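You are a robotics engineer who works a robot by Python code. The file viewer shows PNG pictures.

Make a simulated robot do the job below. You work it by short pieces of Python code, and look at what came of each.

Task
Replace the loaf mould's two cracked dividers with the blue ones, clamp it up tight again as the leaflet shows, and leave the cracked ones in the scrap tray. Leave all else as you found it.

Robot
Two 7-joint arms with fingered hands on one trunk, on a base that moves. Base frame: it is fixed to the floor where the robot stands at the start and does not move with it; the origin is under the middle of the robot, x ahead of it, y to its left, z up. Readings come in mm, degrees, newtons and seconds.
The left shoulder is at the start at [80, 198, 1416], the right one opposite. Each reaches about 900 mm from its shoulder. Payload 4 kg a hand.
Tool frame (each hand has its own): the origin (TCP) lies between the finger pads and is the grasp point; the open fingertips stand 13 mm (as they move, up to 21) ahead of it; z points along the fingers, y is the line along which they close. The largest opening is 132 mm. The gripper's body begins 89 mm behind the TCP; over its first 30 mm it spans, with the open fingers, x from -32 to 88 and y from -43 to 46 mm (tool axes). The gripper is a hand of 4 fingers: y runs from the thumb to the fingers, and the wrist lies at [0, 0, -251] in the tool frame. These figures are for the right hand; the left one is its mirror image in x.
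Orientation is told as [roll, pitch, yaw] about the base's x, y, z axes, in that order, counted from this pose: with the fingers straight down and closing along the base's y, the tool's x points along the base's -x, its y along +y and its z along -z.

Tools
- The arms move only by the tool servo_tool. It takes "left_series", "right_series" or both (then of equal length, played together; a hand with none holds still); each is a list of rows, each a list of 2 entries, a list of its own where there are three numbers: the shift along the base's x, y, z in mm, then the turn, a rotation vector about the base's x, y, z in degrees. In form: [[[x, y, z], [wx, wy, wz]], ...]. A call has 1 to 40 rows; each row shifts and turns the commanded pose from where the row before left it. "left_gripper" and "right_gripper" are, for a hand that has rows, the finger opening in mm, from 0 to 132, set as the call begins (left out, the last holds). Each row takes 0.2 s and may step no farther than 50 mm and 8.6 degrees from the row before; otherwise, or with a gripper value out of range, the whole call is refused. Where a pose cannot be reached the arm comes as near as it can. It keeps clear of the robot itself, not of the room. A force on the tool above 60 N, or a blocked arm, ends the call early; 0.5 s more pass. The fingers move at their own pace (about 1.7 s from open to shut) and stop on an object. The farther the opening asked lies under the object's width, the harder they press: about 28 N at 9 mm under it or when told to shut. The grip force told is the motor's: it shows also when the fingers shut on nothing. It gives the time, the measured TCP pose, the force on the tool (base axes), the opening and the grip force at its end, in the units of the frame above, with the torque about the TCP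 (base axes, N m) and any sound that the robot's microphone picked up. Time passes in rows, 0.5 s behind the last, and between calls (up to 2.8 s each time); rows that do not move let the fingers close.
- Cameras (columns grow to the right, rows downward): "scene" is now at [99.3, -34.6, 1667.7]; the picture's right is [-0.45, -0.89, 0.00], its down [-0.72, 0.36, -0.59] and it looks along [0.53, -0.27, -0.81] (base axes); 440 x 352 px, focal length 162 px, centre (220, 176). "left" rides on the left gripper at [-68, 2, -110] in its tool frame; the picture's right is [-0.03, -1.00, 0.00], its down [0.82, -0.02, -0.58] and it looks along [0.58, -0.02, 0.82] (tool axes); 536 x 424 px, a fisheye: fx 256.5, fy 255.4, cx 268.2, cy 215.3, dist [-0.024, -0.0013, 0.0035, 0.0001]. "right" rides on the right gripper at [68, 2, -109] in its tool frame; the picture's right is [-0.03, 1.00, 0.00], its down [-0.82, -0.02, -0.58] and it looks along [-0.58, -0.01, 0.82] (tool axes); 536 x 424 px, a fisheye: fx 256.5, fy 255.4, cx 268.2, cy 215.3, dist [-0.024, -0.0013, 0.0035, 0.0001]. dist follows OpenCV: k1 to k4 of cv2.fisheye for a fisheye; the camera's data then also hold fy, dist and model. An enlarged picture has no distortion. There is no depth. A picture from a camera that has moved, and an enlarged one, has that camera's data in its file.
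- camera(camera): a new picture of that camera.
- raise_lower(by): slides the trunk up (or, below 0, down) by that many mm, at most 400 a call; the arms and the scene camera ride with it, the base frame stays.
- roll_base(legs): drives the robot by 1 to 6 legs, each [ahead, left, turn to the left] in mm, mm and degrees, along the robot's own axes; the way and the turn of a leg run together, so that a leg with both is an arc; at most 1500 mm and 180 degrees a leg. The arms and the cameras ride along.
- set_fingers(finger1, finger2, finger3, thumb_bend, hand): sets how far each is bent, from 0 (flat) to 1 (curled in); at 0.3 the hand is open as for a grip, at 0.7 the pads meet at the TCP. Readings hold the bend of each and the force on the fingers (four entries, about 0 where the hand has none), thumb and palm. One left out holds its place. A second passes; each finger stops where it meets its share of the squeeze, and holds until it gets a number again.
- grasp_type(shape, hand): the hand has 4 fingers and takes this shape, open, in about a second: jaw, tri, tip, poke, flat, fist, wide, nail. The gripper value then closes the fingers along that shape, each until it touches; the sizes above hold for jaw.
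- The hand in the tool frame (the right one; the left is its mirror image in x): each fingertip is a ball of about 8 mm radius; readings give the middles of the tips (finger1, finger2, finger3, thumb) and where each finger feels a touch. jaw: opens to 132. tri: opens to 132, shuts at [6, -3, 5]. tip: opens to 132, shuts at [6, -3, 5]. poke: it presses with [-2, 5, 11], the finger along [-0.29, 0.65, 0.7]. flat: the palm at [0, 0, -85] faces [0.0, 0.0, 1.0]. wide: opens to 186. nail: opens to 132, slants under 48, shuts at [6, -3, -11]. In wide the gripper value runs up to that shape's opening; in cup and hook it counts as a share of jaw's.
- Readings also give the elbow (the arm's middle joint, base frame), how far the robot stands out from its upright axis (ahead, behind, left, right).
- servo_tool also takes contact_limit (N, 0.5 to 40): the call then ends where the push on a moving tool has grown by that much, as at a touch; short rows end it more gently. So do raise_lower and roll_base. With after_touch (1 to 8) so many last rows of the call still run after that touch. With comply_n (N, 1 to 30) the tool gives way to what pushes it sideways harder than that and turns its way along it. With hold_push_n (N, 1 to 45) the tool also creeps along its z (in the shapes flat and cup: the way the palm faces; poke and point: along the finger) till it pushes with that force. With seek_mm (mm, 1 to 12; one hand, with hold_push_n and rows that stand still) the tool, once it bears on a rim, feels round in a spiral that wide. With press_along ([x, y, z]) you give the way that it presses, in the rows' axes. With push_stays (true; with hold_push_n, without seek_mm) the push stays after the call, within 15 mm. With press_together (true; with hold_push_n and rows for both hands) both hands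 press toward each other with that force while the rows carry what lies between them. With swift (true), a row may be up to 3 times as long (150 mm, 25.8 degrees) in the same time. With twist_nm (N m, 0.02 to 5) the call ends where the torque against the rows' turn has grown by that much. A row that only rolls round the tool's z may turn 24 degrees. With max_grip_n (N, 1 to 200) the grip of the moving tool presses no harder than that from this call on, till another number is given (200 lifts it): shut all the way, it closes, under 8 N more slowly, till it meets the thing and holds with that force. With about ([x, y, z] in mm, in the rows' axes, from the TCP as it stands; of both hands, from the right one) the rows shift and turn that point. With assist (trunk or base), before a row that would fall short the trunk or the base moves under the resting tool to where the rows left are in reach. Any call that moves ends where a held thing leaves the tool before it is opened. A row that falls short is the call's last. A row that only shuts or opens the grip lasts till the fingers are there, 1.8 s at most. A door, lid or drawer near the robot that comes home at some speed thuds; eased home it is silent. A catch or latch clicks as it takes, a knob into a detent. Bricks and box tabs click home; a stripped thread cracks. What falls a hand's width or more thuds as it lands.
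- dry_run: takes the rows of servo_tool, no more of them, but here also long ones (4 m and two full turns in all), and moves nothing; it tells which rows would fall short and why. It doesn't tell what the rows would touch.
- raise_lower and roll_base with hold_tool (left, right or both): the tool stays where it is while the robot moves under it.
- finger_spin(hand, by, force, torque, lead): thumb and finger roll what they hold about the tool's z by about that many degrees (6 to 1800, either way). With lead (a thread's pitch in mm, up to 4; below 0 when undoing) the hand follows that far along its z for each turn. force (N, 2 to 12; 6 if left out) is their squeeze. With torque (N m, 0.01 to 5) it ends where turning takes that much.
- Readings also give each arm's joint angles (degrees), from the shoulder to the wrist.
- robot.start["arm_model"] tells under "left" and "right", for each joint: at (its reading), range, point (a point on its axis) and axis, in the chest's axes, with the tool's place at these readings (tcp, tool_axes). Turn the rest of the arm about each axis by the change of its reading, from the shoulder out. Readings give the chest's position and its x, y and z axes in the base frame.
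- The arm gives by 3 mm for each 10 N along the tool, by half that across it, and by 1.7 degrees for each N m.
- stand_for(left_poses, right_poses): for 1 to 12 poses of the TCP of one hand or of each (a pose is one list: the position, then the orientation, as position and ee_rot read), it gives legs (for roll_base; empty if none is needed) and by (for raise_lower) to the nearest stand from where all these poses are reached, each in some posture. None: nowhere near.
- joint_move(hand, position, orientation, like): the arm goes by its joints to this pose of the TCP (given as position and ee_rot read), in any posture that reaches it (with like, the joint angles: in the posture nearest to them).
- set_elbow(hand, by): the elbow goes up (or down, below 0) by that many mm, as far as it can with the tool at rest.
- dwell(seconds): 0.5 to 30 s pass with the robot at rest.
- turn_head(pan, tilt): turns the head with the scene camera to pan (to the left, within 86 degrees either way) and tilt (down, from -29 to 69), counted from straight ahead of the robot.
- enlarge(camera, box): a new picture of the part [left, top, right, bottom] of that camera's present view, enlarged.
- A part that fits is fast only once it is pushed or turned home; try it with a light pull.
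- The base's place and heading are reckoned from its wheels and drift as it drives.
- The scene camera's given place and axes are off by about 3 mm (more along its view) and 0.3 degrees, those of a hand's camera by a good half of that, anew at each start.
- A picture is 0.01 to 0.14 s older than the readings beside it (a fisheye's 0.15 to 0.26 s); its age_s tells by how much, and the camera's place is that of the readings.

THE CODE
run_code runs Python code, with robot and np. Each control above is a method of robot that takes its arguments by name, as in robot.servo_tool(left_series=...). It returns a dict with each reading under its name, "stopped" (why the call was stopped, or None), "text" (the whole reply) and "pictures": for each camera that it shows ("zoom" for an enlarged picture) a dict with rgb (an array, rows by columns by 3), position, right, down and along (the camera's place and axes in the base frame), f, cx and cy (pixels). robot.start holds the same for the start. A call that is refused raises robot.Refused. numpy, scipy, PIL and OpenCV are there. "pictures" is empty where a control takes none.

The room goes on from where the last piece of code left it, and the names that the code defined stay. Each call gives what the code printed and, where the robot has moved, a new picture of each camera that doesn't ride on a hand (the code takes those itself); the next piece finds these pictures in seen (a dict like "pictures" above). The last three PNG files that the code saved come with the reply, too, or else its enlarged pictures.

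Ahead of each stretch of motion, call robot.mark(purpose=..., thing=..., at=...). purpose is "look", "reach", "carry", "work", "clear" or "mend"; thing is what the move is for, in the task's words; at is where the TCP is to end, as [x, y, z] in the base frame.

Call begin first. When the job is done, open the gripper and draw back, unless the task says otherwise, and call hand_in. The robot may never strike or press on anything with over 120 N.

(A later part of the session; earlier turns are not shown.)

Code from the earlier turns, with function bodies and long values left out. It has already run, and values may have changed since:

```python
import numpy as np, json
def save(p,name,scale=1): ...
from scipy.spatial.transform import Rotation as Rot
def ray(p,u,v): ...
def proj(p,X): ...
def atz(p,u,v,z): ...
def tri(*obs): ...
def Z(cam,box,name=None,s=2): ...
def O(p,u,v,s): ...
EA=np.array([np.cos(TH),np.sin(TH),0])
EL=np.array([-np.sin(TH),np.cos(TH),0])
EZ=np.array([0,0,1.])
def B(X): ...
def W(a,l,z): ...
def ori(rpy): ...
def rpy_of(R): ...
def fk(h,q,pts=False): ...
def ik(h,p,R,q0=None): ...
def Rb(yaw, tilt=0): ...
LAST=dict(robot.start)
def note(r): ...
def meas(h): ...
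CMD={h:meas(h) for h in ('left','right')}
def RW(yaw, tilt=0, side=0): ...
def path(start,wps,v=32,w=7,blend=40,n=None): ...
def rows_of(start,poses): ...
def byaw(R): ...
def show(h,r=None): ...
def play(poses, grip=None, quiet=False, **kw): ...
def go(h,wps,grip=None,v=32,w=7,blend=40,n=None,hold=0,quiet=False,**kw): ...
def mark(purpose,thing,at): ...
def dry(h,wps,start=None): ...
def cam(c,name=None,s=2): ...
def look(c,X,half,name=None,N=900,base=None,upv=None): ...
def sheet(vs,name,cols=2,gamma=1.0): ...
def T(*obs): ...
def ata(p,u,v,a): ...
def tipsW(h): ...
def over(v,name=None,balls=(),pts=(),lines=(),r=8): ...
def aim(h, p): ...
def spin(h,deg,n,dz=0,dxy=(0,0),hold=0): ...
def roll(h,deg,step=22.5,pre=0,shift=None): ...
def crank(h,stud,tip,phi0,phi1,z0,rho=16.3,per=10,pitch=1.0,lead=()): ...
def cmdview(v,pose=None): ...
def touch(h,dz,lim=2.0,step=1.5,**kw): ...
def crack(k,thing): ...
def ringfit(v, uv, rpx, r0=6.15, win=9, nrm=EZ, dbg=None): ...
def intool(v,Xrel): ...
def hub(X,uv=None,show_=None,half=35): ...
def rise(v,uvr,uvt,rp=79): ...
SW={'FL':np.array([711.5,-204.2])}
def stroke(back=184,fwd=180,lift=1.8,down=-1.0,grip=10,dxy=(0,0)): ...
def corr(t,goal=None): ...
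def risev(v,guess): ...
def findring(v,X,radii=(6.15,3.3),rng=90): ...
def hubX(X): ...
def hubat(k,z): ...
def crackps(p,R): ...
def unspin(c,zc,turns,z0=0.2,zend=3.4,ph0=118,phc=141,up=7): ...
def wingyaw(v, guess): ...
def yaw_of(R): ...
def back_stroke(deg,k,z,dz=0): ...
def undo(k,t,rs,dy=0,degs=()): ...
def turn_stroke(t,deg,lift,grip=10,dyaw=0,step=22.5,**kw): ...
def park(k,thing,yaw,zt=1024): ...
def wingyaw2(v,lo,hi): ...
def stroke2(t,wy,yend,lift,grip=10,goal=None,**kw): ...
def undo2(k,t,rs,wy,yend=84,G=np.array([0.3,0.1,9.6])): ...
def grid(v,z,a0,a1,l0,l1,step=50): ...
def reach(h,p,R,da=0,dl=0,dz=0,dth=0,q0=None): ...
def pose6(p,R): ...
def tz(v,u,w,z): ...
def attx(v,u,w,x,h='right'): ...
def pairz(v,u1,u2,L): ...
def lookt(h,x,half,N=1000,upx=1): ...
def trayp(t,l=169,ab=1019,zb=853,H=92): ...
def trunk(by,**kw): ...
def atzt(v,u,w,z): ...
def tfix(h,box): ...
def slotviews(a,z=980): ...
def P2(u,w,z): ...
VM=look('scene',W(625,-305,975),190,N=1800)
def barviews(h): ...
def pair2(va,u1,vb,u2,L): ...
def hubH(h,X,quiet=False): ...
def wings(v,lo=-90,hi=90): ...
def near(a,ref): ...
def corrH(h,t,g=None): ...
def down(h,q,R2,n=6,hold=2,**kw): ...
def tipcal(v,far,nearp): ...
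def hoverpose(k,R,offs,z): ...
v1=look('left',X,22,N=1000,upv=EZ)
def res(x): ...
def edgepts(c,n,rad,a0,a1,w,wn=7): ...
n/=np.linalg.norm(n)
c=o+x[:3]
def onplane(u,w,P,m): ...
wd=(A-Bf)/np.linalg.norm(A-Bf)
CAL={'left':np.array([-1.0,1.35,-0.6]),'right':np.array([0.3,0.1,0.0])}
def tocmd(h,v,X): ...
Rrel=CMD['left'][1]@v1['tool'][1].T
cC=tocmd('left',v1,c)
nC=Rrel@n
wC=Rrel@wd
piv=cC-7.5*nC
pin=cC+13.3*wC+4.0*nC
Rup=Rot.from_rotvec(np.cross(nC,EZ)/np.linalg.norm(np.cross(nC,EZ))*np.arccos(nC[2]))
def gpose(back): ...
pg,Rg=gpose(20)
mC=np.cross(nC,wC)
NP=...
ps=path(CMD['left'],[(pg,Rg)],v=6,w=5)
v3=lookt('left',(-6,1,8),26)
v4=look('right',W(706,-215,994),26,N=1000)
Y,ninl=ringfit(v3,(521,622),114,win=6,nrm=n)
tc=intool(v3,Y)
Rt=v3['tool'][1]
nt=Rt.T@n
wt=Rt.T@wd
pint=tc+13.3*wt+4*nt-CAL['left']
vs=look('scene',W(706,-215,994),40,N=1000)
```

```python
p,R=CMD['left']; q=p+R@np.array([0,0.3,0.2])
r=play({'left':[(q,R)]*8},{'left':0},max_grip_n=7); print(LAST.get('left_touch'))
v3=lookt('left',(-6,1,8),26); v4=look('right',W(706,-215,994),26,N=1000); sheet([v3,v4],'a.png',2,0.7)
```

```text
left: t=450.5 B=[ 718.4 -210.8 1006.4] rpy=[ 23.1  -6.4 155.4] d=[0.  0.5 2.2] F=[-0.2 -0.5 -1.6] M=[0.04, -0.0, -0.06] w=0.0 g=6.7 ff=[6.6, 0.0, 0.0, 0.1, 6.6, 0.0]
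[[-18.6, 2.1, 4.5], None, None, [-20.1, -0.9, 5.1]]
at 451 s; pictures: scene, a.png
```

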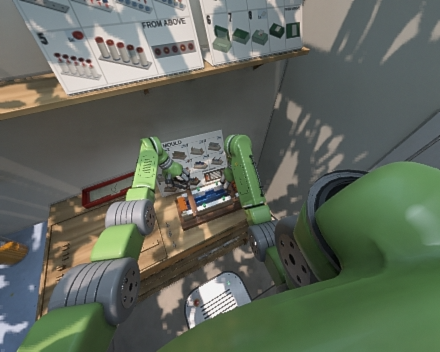

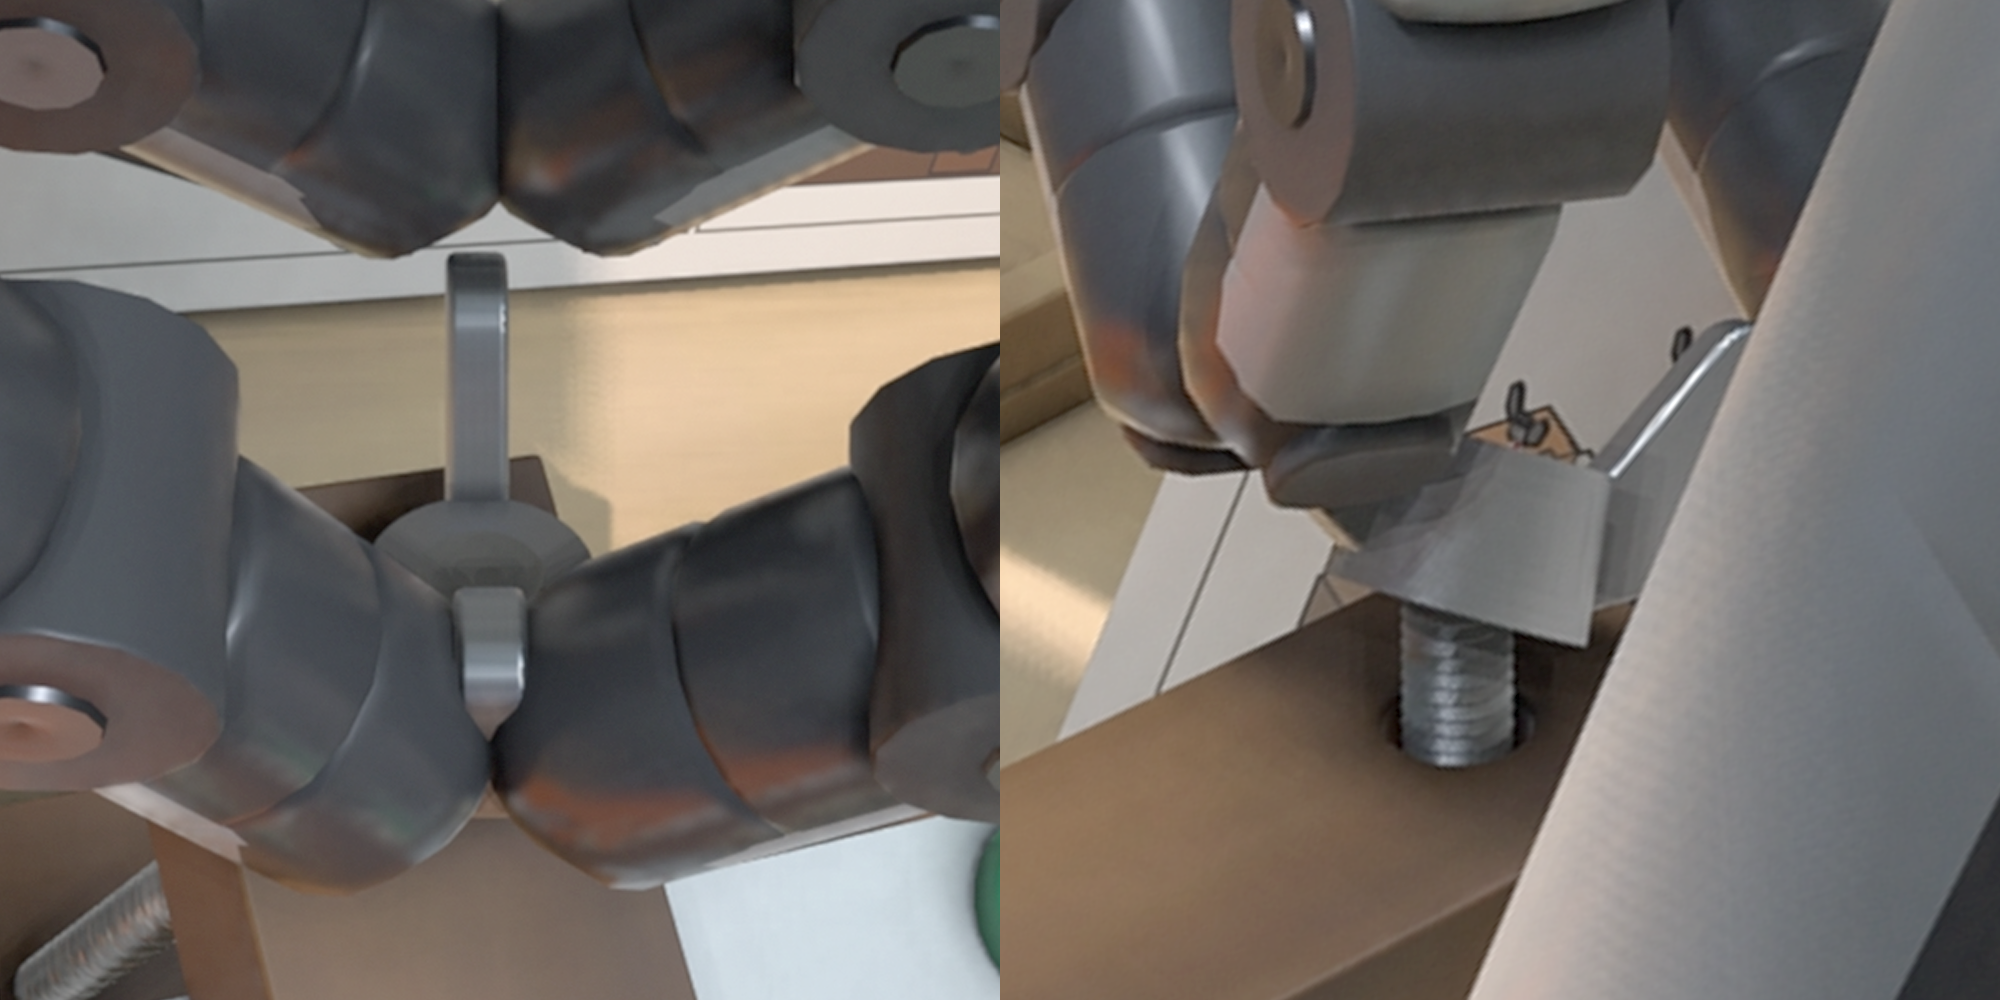

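```python
X=W(704,-213.5,992)
vl=look('left',X,35,N=700); vr=look('right',X,35,N=700); vs=look('scene',X,60,N=700)
sheet([vl,vr,vs],'a.png',cols=3,gamma=0.8)
print(B(meas('left')[0]),B(CMD['left'][0]))
```

```text
[ 718.4 -210.8 1006.4] [ 718.4 -211.3 1004.2]
at 451 s; pictures: none, as the robot has not moved
```

View a.png

```text
The path a.png is not an absolute path, it should start with `/`. Maybe you meant /a.png?
```

```python
import os; print(os.getcwd())
sheet([vl,vr,vs],'a.png',cols=3,gamma=0.8)
```

```text
/workdir/runs/start0
at 451 s; pictures: none, as the robot has not moved
```

```python
np.set_printoptions(precision=2,suppress=True)
p,R=CMD['left']
pv=p+R@(tc-CAL['left']-7.5*nt)
print('piv',B(pv),B(piv),'nut axis',B(R@nt),'rot',np.degrees(Rup.as_rotvec()))
rv=Rup.as_rotvec(); ps=[]
for s in (0.1,0.28,0.48,0.68,0.86,0.96,1.0):
    Q=Rot.from_rotvec(rv*s).as_matrix(); ps.append((pv+Q@(p-pv),Q@R))
print([B(q[0]) for q in ps], byaw(ps[-1][1]), B(ps[-1][1]@nt), B(ps[-1][1]@wt))
print(dry('left',ps))
```

```text
piv [ 704.46 -214.3   986.67] [ 704.76 -213.37  986.8 ] nut axis [0.56 0.15 0.82] rot [ -5.02 -34.66   0.  ]
[array([ 717.36, -211.56, 1005.08]), array([ 715.33, -212.11, 1006.42]), array([ 712.93, -212.77, 1007.62]), array([ 710.4 , -213.46, 1008.51]), array([ 708.05, -214.1 , 1009.03]), array([ 706.73, -214.46, 1009.21]), array([ 706.19, -214.61, 1009.25])] [  0.    20.   151.99] [ 0. -0.  1.] [-0.88  0.48  0.  ]
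every row is in reach
at 451 s; pictures: scene
```

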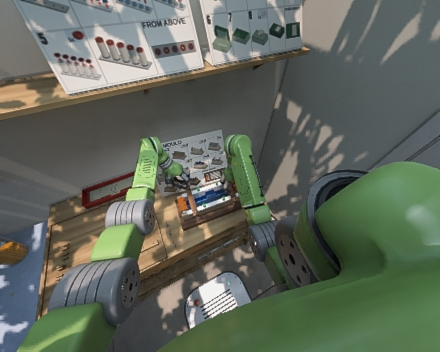

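```python
mark('mend','wing nut on far-left stud',ps[-1][0])
r=play({'left':ps+[ps[-1]]*3},contact_limit=4)
X=W(704,-213.5,995)
vl=look('left',X,30,N=700); vr=look('right',X,30,N=700)
sheet([vl,vr],'a.png',cols=2,gamma=0.8)
```

```text
left: t=452.7 B=[ 705.95 -214.93 1010.7 ] rpy=[ -0.1  20.1 152. ] d=[-0.24 -0.32  1.45] F=[ 0.38 -0.38 -1.3 ] M=[-0.04, -0.04, 0.0] w=0.0 g=7.6 ff=[6.3, 0.0, 0.0, 0.0, 6.6, 0.0]
at 453 s; pictures: scene, a.png
```

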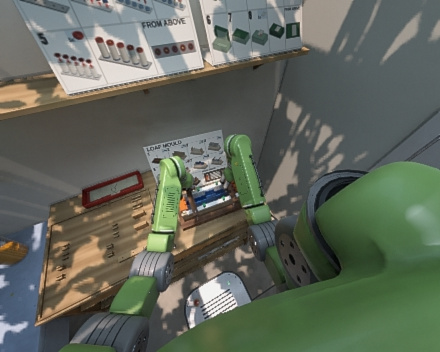

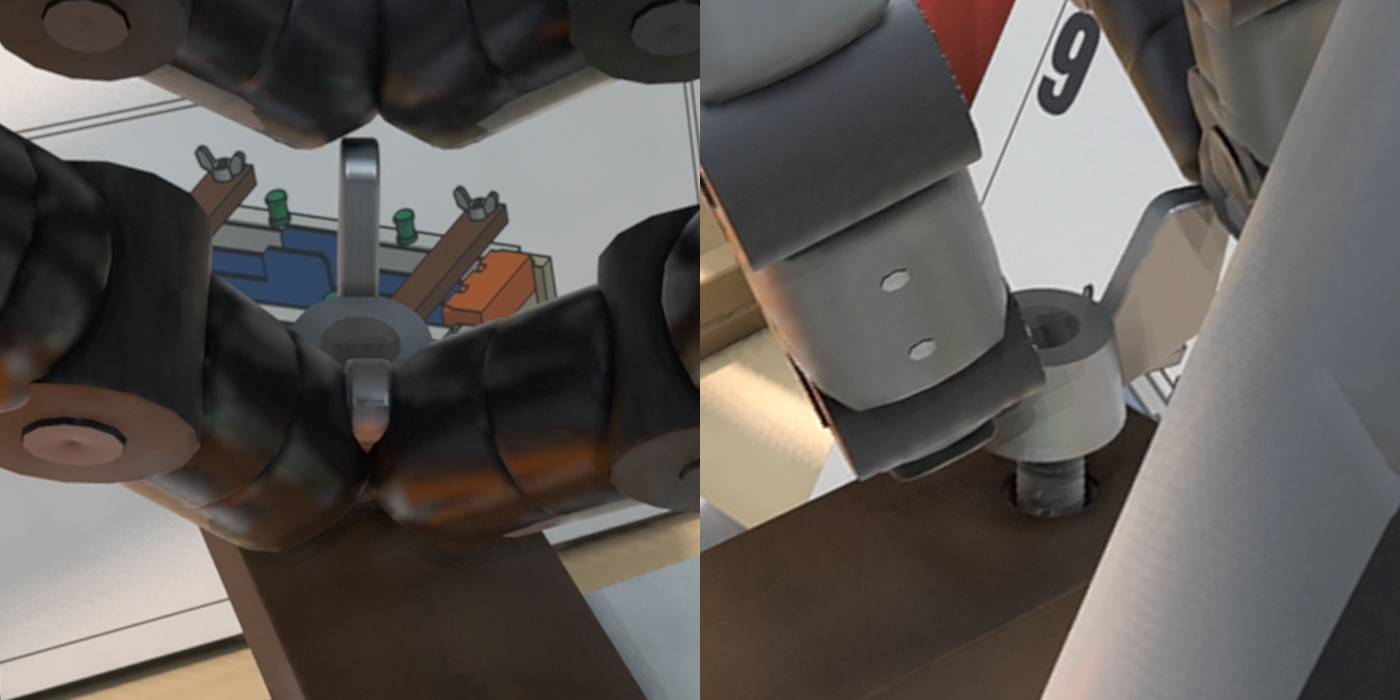

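```python
X=W(704,-213.5,993)
vl=look('left',X,18,N=900); vr=look('right',X,22,N=900)
sheet([vl,vr],'a.png',cols=2,gamma=0.7)
print(B(vl['position']),B(vr['position']))
```

```text
[ 614.75 -168.44 1090.6 ] [ 510.47 -393.81 1155.1 ]
at 453 s; pictures: a.png
```

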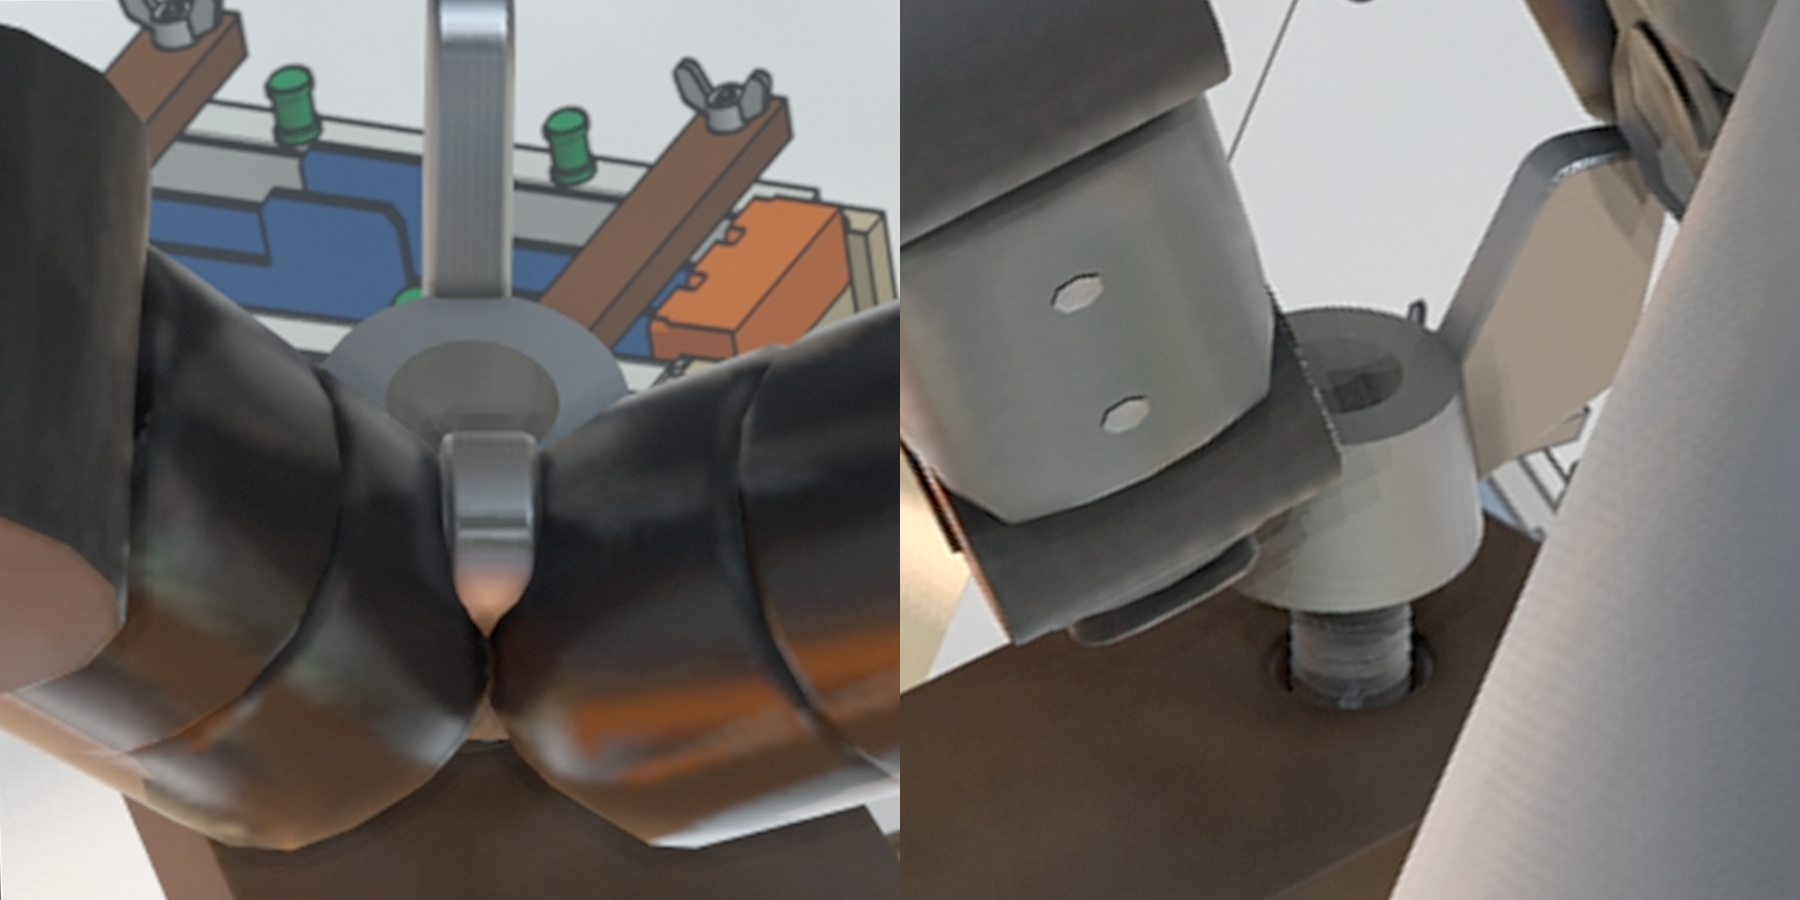

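```python
p,R=CMD['left']
q=p+W(0.5,-0.55,0)
ps=[(q-EZ*dz,R) for dz in (0.3,1.3,2.3,3.2,4.0,4.6)]
mark('mend','wing nut on far-left stud',ps[-1][0])
r=play({'left':ps+[ps[-1]]*3},contact_limit=2.5)
X=W(704,-213.5,989)
vl=look('left',X,18,N=900); vr=look('right',X,22,N=900)
sheet([vl,vr],'a.png',cols=2,gamma=0.7)
```

```text
left: t=454.7 B=[ 706.24 -214.58 1007.6 ] rpy=[ -0.1  19.8 152.1] d=[-0.45  0.57  2.95] F=[1.52 0.01 1.6 ] M=[-0.04, -0.03, -0.03] w=0.0 g=7.2 ff=[6.6, 0.0, 0.0, 0.0, 7.1, 0.0]
at 455 s; pictures: scene, a.png
```

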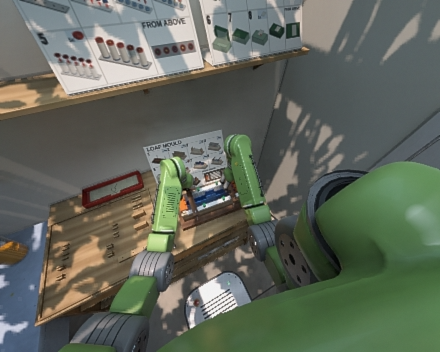

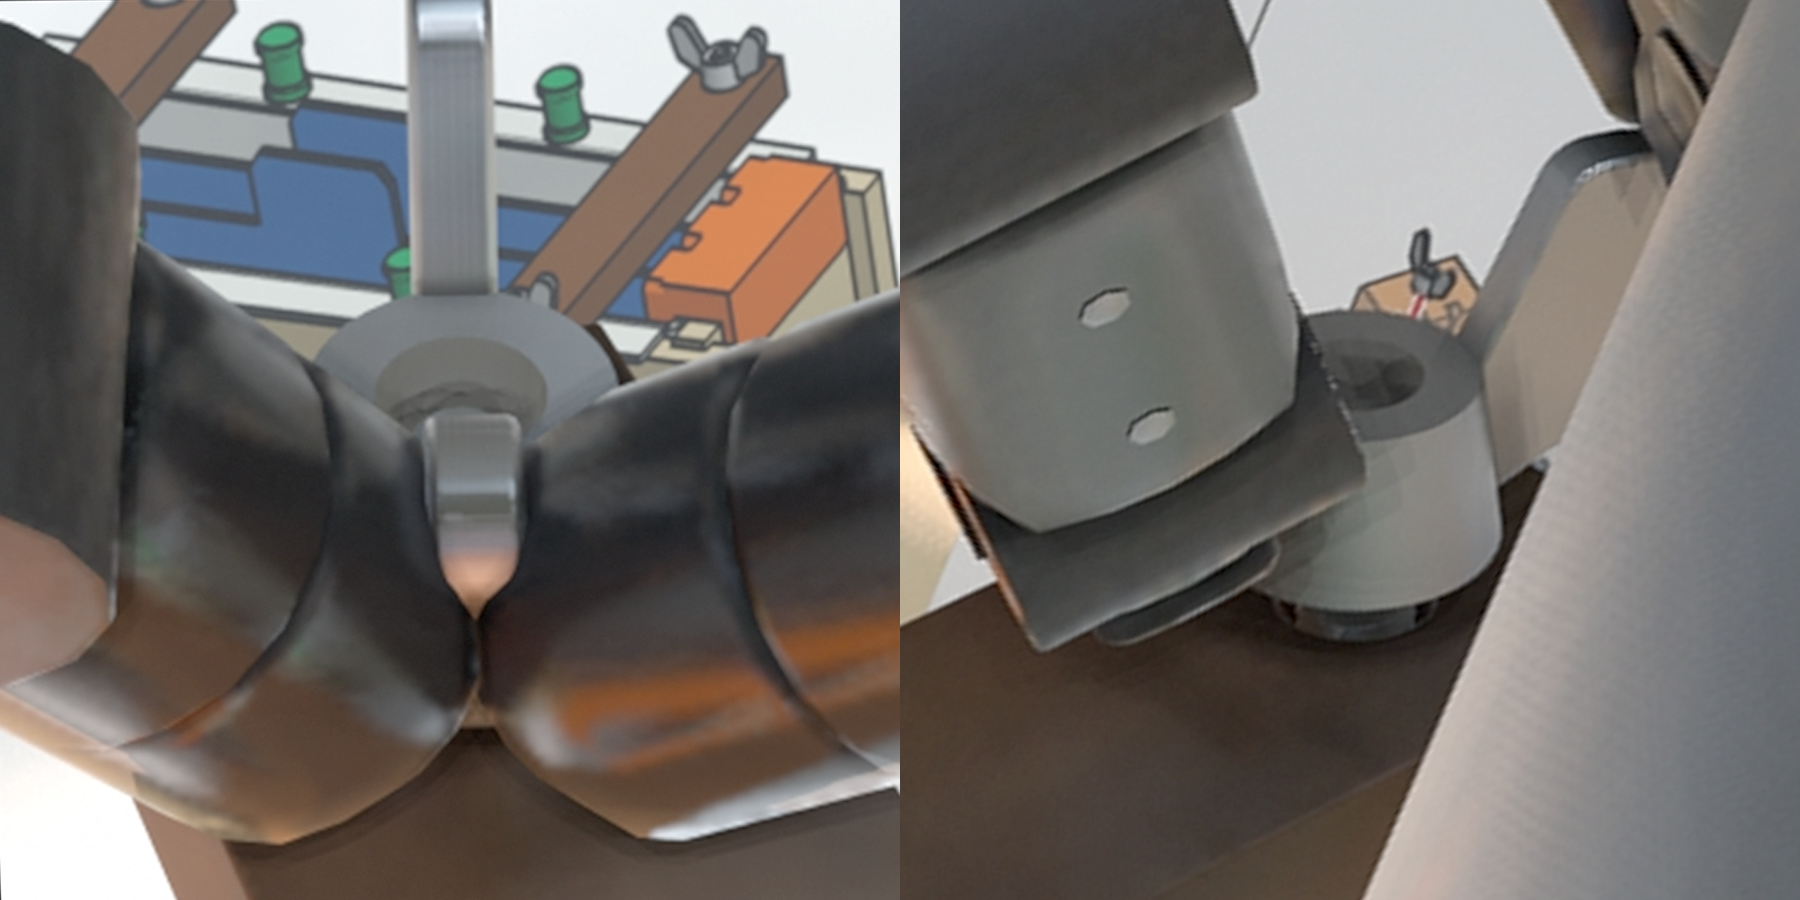

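```python
p,R=CMD['left']
try:
    Y,n=ringfit(vl,(461,397),153,win=8); t=intool(vl,Y); print('hub in tool',t,n,B(vl['position']+Y))
except Exception as e: print(e)
ax=pv+W(0.5,-0.55,0); print('axis prior',B(ax),'from picture',B(p+R@(t-CAL['left'])))
def about_axis(h,ax,deg,step=8.2,dz=0,shift=(0,0,0)):
    p,R=CMD[h]; n=int(np.ceil(abs(deg)/step))+1; wt_=np.ones(n); wt_[0]=0.5; wt_[-1]=0.5; u=np.cumsum(wt_)/wt_.sum(); out=[]
    for s in u:
        Q=Rot.from_euler('z',deg*s,degrees=True).as_matrix(); a=np.array([ax[0],ax[1],p[2]])
        out.append((a+Q@(p-a)+EZ*dz*s+W(*shift)*min(1,3*s),Q@R))
    return out
ps=about_axis('left',ax,-90,dz=-0.4)
print(dry('left',ps)); print(LAST['left_joints'] if 'left_joints' in LAST else [k for k in LAST if 'left' in k])
```

```text
matmul: Input operand 1 has a mismatch in its core dimension 0, with gufunc signature (n?,k),(k,m?)->(n?,m?) (size 3 is different from 0)
axis prior [ 704.96 -214.85  986.67] from picture [ 702.11 -210.28 1006.7 ]
every row is in reach
['left_position', 'left_ee_rot', 'left_ft_force', 'left_moment', 'left_width', 'left_grasp_force', 'left_shape', 'left_bend', 'left_finger forces', 'left_fingertips', 'left_joint angles', 'left_elbow', 'trunk travel left (down, up)', "left joints allow a turn about the tool's z of", 'left_mean force', 'left_touch', 'stopped in row 6 (left hand)', 'stopped in row 17 (left hand)', 'stopped in row 11 (left hand)', 'stopped in row 10 (left hand)']
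at 455 s; pictures: scene
```

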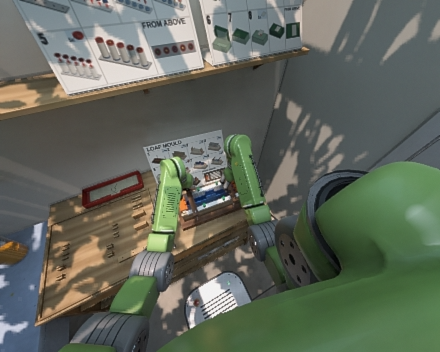

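```python
p,R=CMD['left']
o,d=ray(vl,461,396)
for hw in (148,152,156):
    Y=d*vl['f']*6.15/hw; t=intool(vl,Y); print(hw,t,B(p+R@(t-CAL['left'])),B(o+Y))
X,e=tri((vl,461,396),(vr,457,376)); print(B(X),e, intool(vl,X-vl['position']))
X=o+d*vl['f']*6.15/152
e=np.linspace(0,2*np.pi,60)
over(vl,'a.png',lines=[[X+r_*(np.cos(a)*EA+np.sin(a)*EL) for a in e] for r_ in (6.15,3.3)]);
```

```text
148 [-3.05  1.07 19.78] [ 711.28 -217.28  984.8 ] [ 708.61 -216.39  986.79]
152 [-4.76  1.1  16.37] [ 708.82 -216.    987.42] [ 706.15 -215.12  989.43]
156 [-6.38  1.12 13.13] [ 706.48 -214.79  989.91] [ 703.82 -213.92  991.93]
[ 703.78 -213.75  992.84] [0.6, 0.6] [-6.18  0.99 12.23]
at 455 s; pictures: a.png
```

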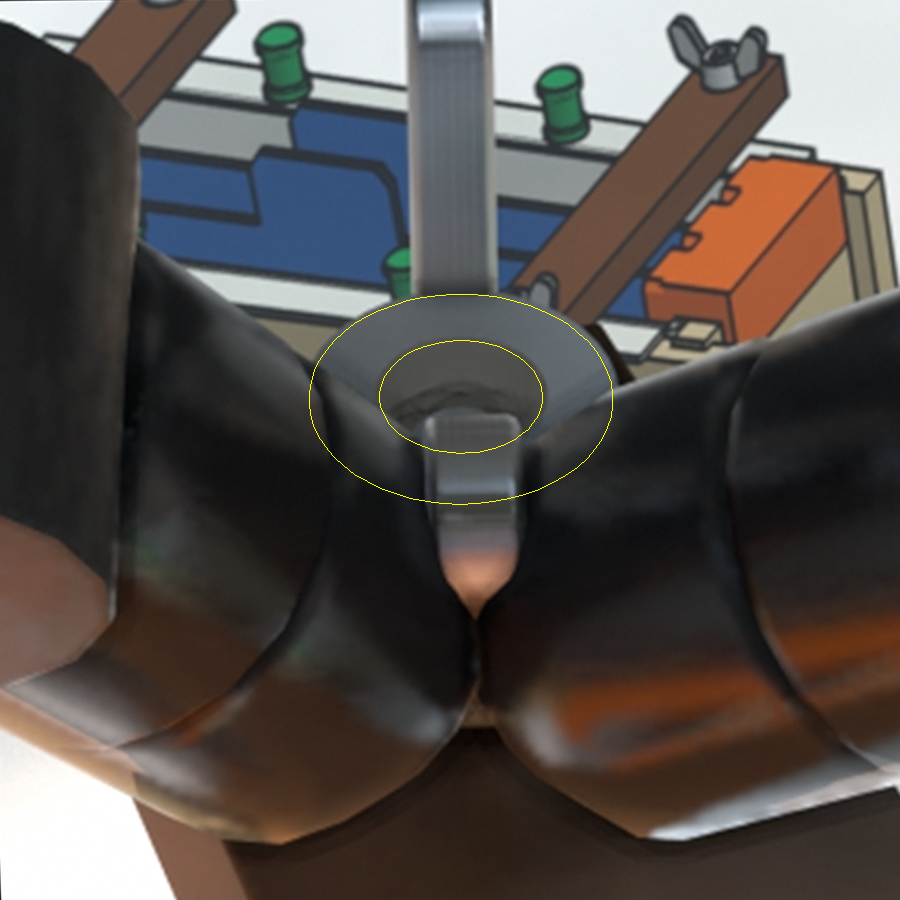

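```python
ax=W(705.5,-214.7,0)
ps=about_axis('left',ax,-90,dz=-0.3)
mark('work','wing nut on far-left stud',ps[-1][0])
r=play({'left':ps+[ps[-1]]*2},contact_limit=6)
print(LAST["left joints allow a turn about the tool's z of"],LAST['left_joint angles'])
X=W(704,-213.5,989)
vl=look('left',X,22,N=900); vr=look('right',X,22,N=900)
sheet([vl,vr],'a.png',cols=2,gamma=0.7)
```

```text
left: t=457.7 B=[ 703.56 -213.68 1007.  ] rpy=[ 0.2 20.  62.3] d=[-1.48  2.21  2.65] F=[-1.04  2.38  1.6 ] M=[0.07, -0.04, 0.01] w=0.0 g=6.6 ff=[8.0, 0.0, 0.0, 0.0, 6.2, 0.1]
[130.0, -220.0] [-21.6, 35.5, 22.1, 40.8, 156.7, 124.3, -46.1]
at 458 s; pictures: scene, a.png
```

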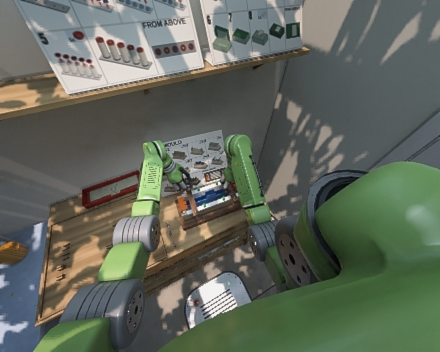

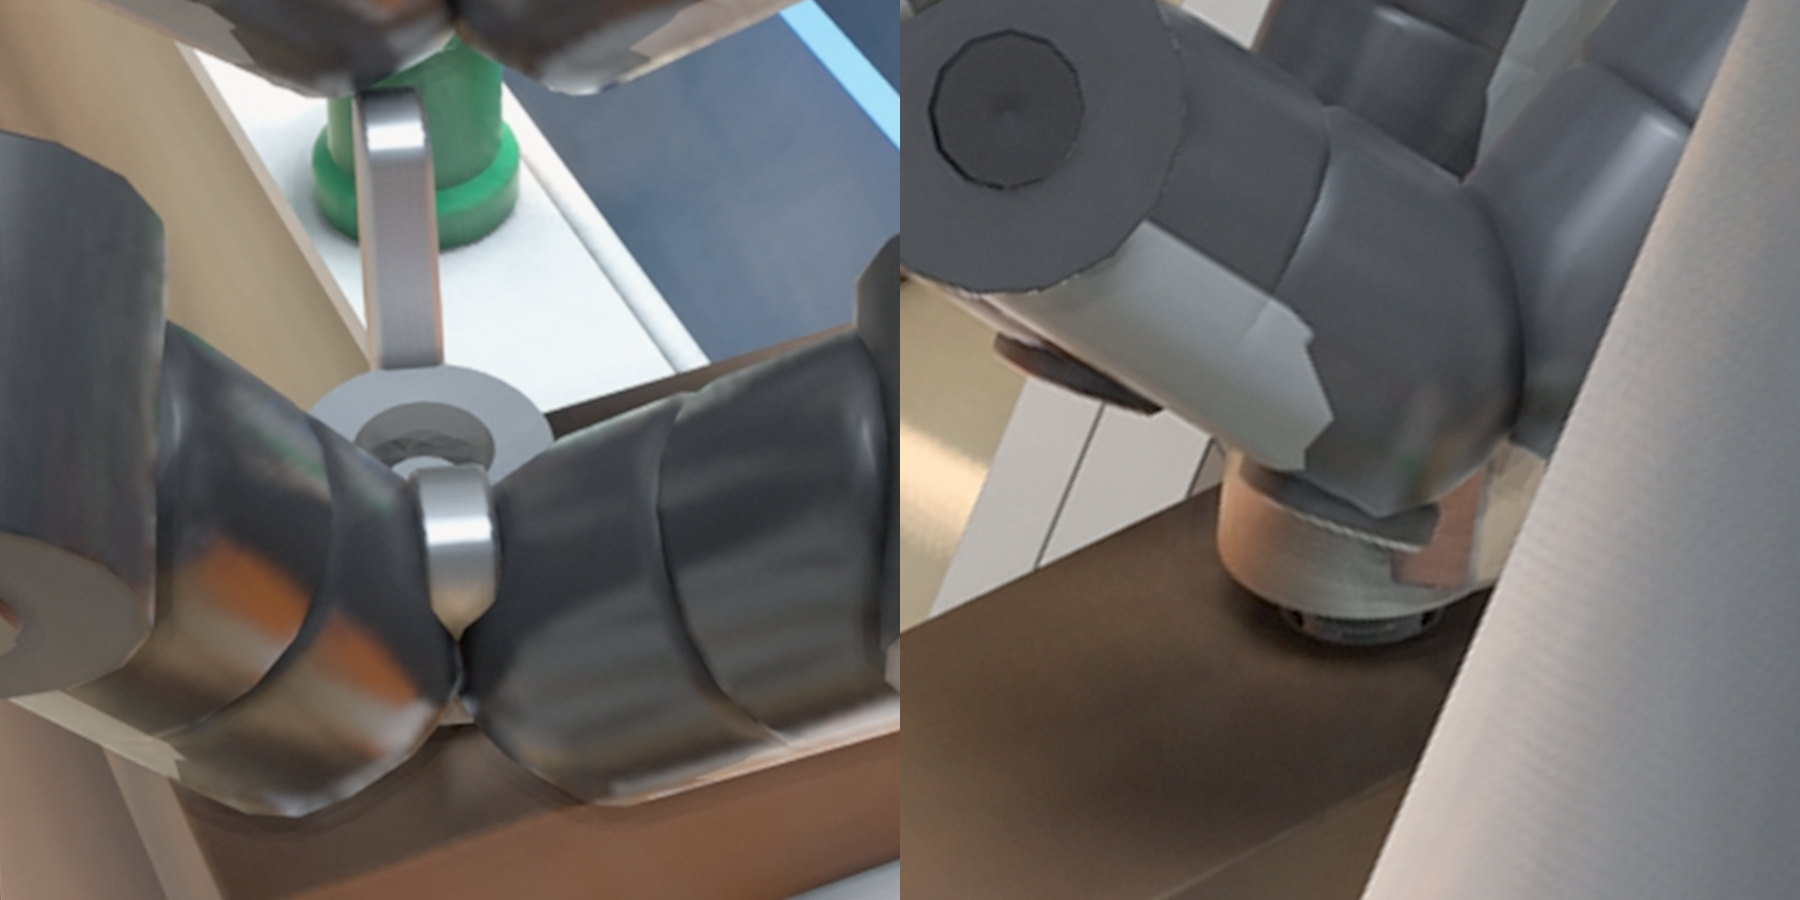

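```python
p,R=CMD['left']
q=W(704.2,-214.1,1003.0)
ps=[(p+W(-0.6,1.0,0.4),R)]*2
ps+=path(ps[-1],[(q,RW(70))],n=4)
c=CMD['left']; CMD['left']=ps[-1]; ps+=roll('left',170,22); CMD['left']=c
ps+=[ps[-1]]*3
print(dry('left',ps))
rows=rows_of(CMD['left'],ps); print([round(np.linalg.norm(r_[1]),1) for r_ in rows])
```

```text
every row is in reach
[np.float64(0.0), np.float64(0.0), np.float64(4.0), np.float64(7.9), np.float64(6.4), np.float64(3.2), np.float64(21.2), np.float64(21.2), np.float64(21.2), np.float64(21.3), np.float64(21.2), np.float64(21.3), np.float64(21.3), np.float64(21.2), np.float64(0.0), np.float64(0.0), np.float64(0.0)]
at 458 s; pictures: scene
```

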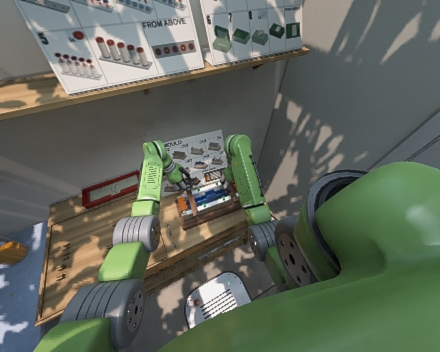

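```python
mark('reach','wing nut on far-left stud',q)
r=play({'left':ps},{'left':32})
print(LAST["left joints allow a turn about the tool's z of"],LAST['left_joint angles'],LAST['left_elbow'])
t,v=hubH('left',W(703.8,-213.8,993))
print(wings(v),risev(v,3.3))
vr=look('right',W(704,-213.5,989),25,N=900)
sheet([v['ov'],vr],'a.png',cols=2,gamma=0.7)
```

```text
left: t=461.6 B=[ 703.1  -213.88 1007.1 ] rpy=[  -0.1    0.4 -119.9] d=[-1.1   0.22  4.1 ] F=[-0.3  0.2 -0.3] M=[-0.05, -0.0, 0.03] w=33.5 g=0.1 ff=[0.1, 0.0, 0.0, 0.1, 0.1, 0.0]
[320.0, -40.0] [-30.4, 39.8, 8.1, 56.3, 131.6, 131.5, 132.8] [378.9, -231.2, 1218.9]
hub in tool [ 0.35  3.44 10.74] inl 82 world [ 704.85 -215.44  993.34]
(68.25, 30.4) (3.91, 90)
at 462 s; pictures: scene, a.png
```

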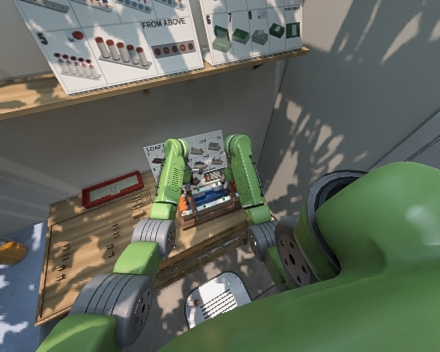

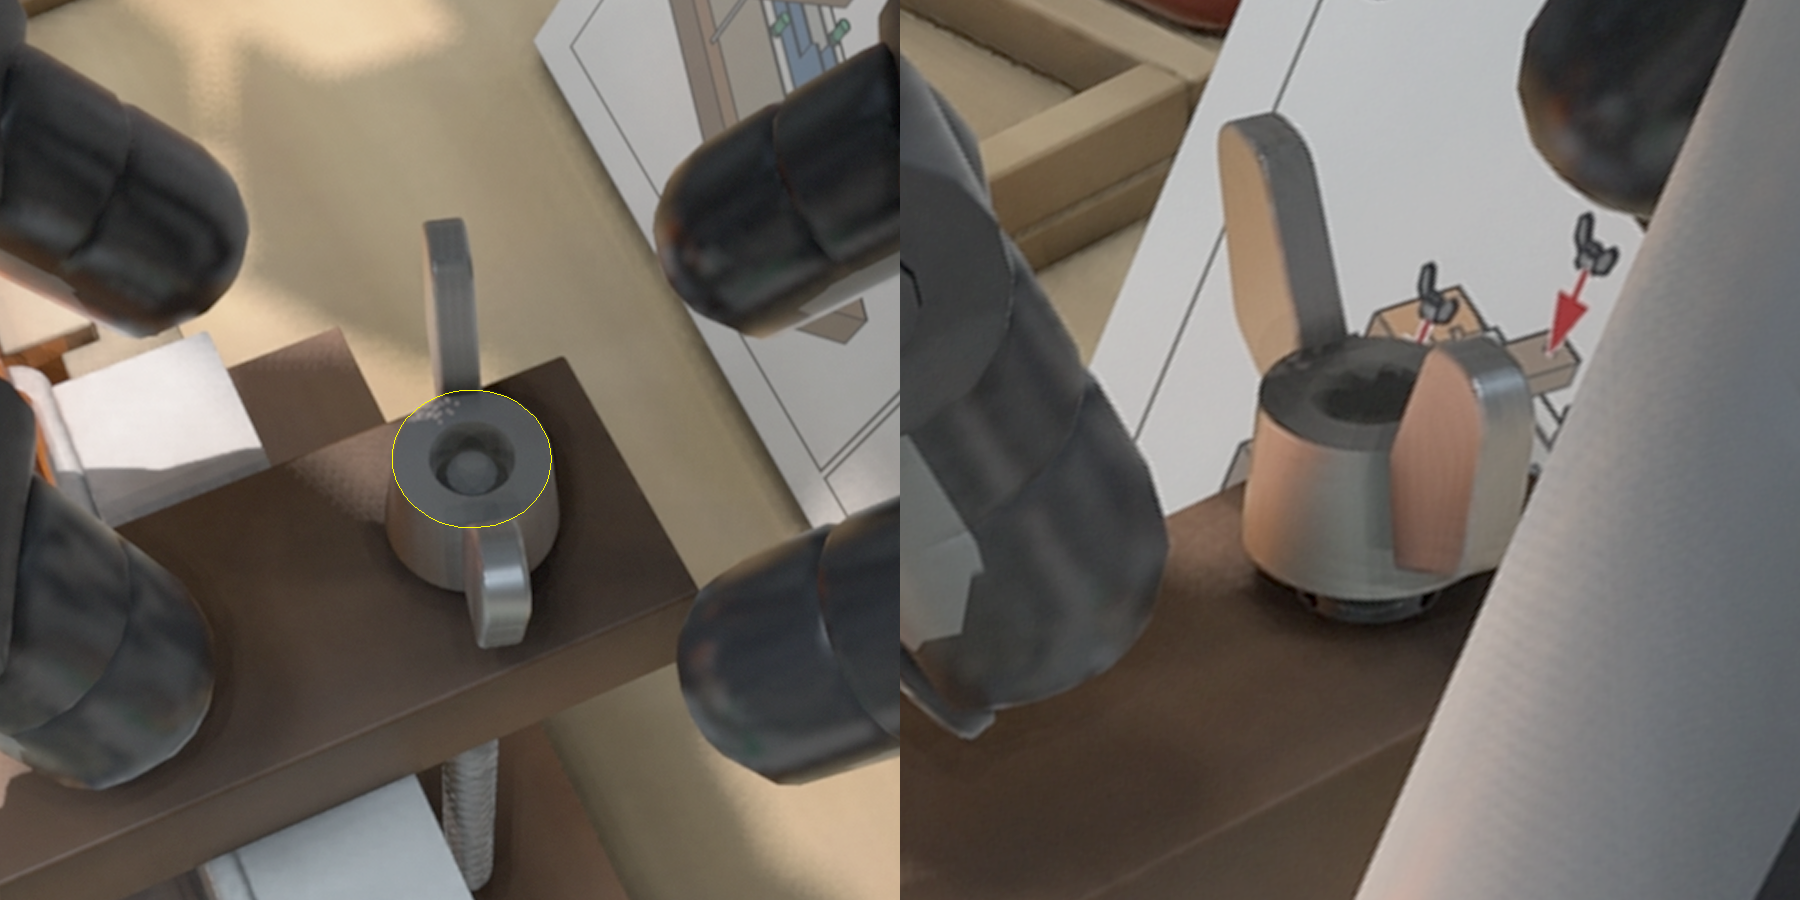

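```python
print(LAST['left_fingertips'])
GT={'left':np.array([-1.0,1.35,9.2]),'right':np.array([0.3,0.1,9.6])}
def yawc(h,ref):
    y=yaw_of(CMD[h][1]); return y+360*round((ref-y)/360)
def tstroke(h,t,wy,yend,grip=10,twist=0.25,step=23.2,quiet=False,**kw):
    c=CMD[h]; p=corrH(h,t,GT[h]); y0=yawc(h,wy); ps=[]
    if abs(wy-y0)>8: ps+=roll(h,wy-y0,23)
    ps+=[(p,RW(wy))]*(3-min(len(ps),1)); CMD[h]=ps[-1]; ps+=roll(h,yend-wy,step); ps+=[ps[-1]]; CMD[h]=c
    r=play({h:ps},{h:0},max_grip_n=grip,twist_nm=twist,quiet=quiet,**kw)
    if r['stopped']: CMD[h]=(p,RW(yaw_of(meas(h)[1])))
    return r
def tback(h,k,rs,yto,yfrom,op=31):
    y0=yawc(h,yfrom); ps=roll(h,yto-y0,23.2,pre=1); ps+=[ps[-1]]*1
    play({h:ps},{h:op},quiet=True)
    t,v=hubH(h,W(*SW[k],989+rs+(0.8 if h=='left' else 0)),quiet=True); a,s=wings(v); wy=near(a,yto)
    try: rr=risev(v,rs)
    except Exception as e: rr=(None,0)
    print('   hub',t,v['n'],'wings',wy,s,'rise',rr); return t,v,wy,s,rr
SW['FL']=np.array([704.3,-214.6])
mark('work','wing nut on far-left stud',corrH('left',t,GT['left']))
r=tstroke('left',t,248,60)
t,v,wy,s,rr=tback('left','FL',3.4,245,60)
vr=look('right',W(704,-213.5,989),25,N=900)
sheet([v['ov'],vr],'a.png',cols=2,gamma=0.7)
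```

```text
[[-18.0, 24.5, 5.5], [17.7, 24.0, 5.2], [17.8, -24.3, 5.4], [-18.4, -24.1, 4.7]]
left: t=464.6 B=[ 705.9 -214.3 1005. ] rpy=[-0.1  0.  59.9] d=[-0.79 -0.32  3.54] F=[-0.43 -0.51  1.3 ] M=[-0.03, 0.05, 0.04] w=0.0 g=8.0 ff=[0.0, 0.0, 0.0, 0.0, 0.1, 0.0]
   hub [-0.57  1.93  9.15] 89 wings 186.75 18.0 rise (3.61, 98)
at 468 s; pictures: scene, a.png
```

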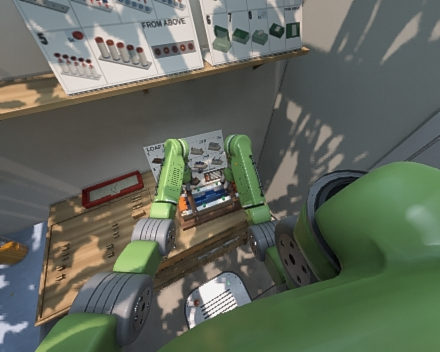

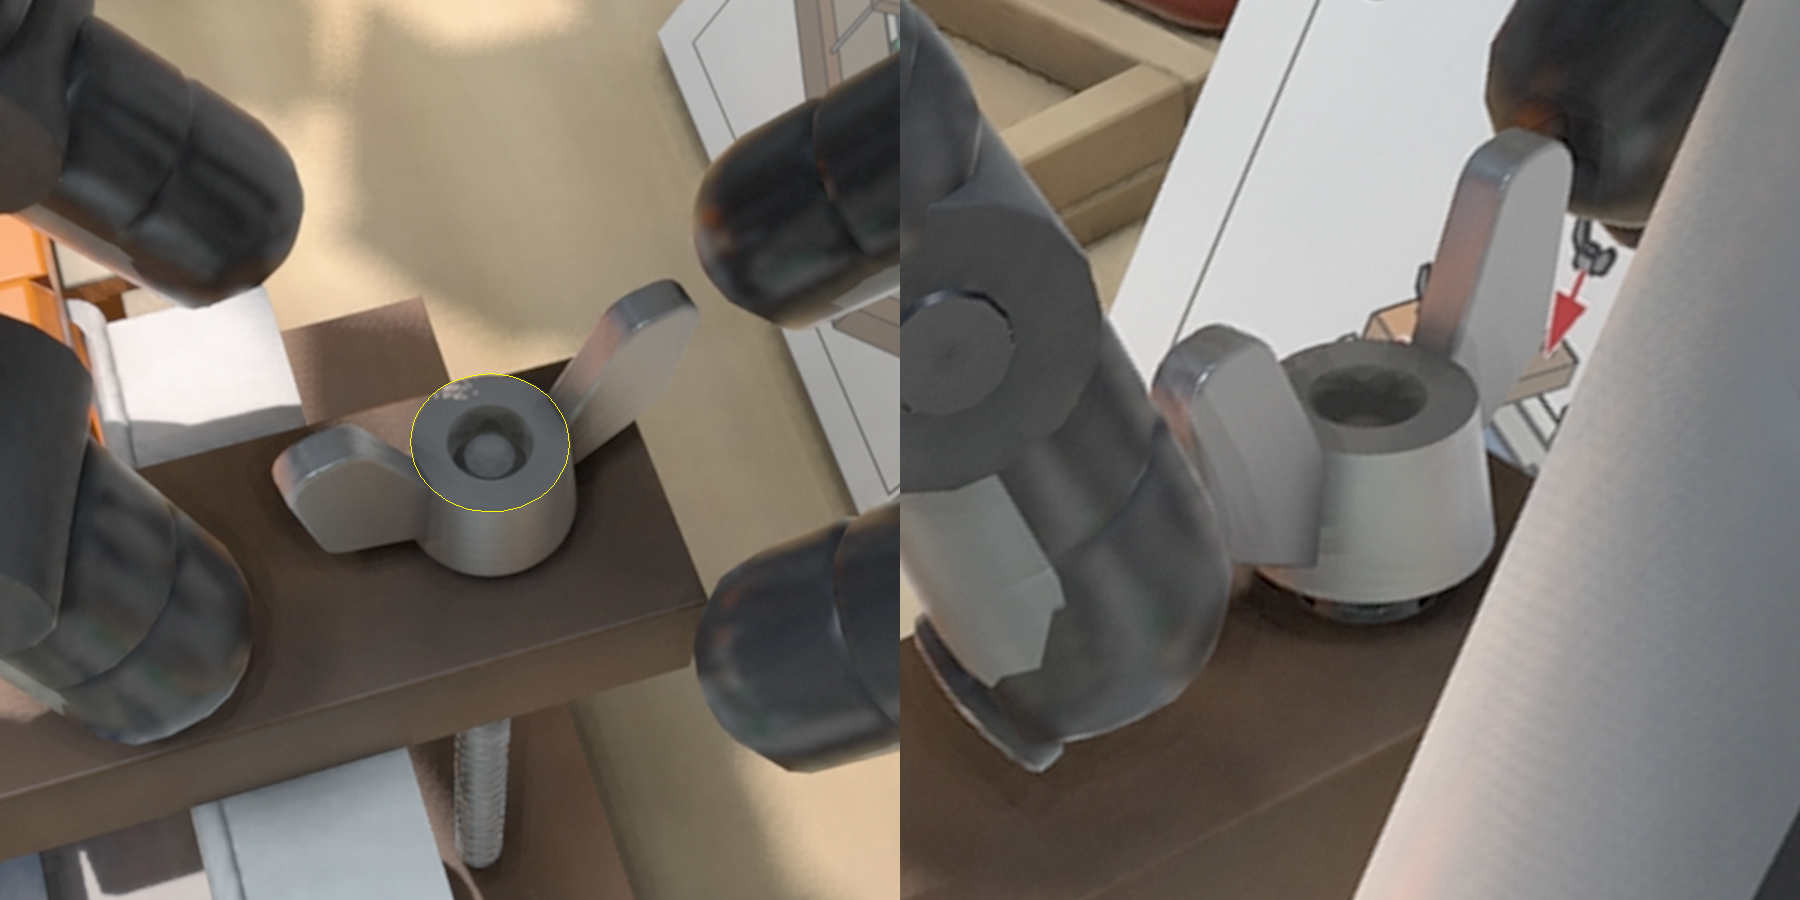

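```python
r=tstroke('left',t,245,60)
vm=lookt('left',(-1,1.4,9),30,N=900)
t,v,wy,s,rr=tback('left','FL',3.2,245,60)
sheet([vm,v['ov']],'a.png',cols=2,gamma=0.7)
```

```text
left: t=471.7 B=[ 705.51 -214.9  1004.3 ] rpy=[ 0.1  0.  60.4] d=[-1.89 -1.08  2.79] F=[-0.41 -1.05  0.7 ] M=[-0.01, -0.01, 0.03] w=0.1 g=4.4 ff=[0.0, 0.1, 0.0, 0.0, 0.0, 0.0]
   hub [-1.62  0.38  9.93] 90 wings 186.75 17.2 rise (3.09, 120)
at 475 s; pictures: scene, a.png
```

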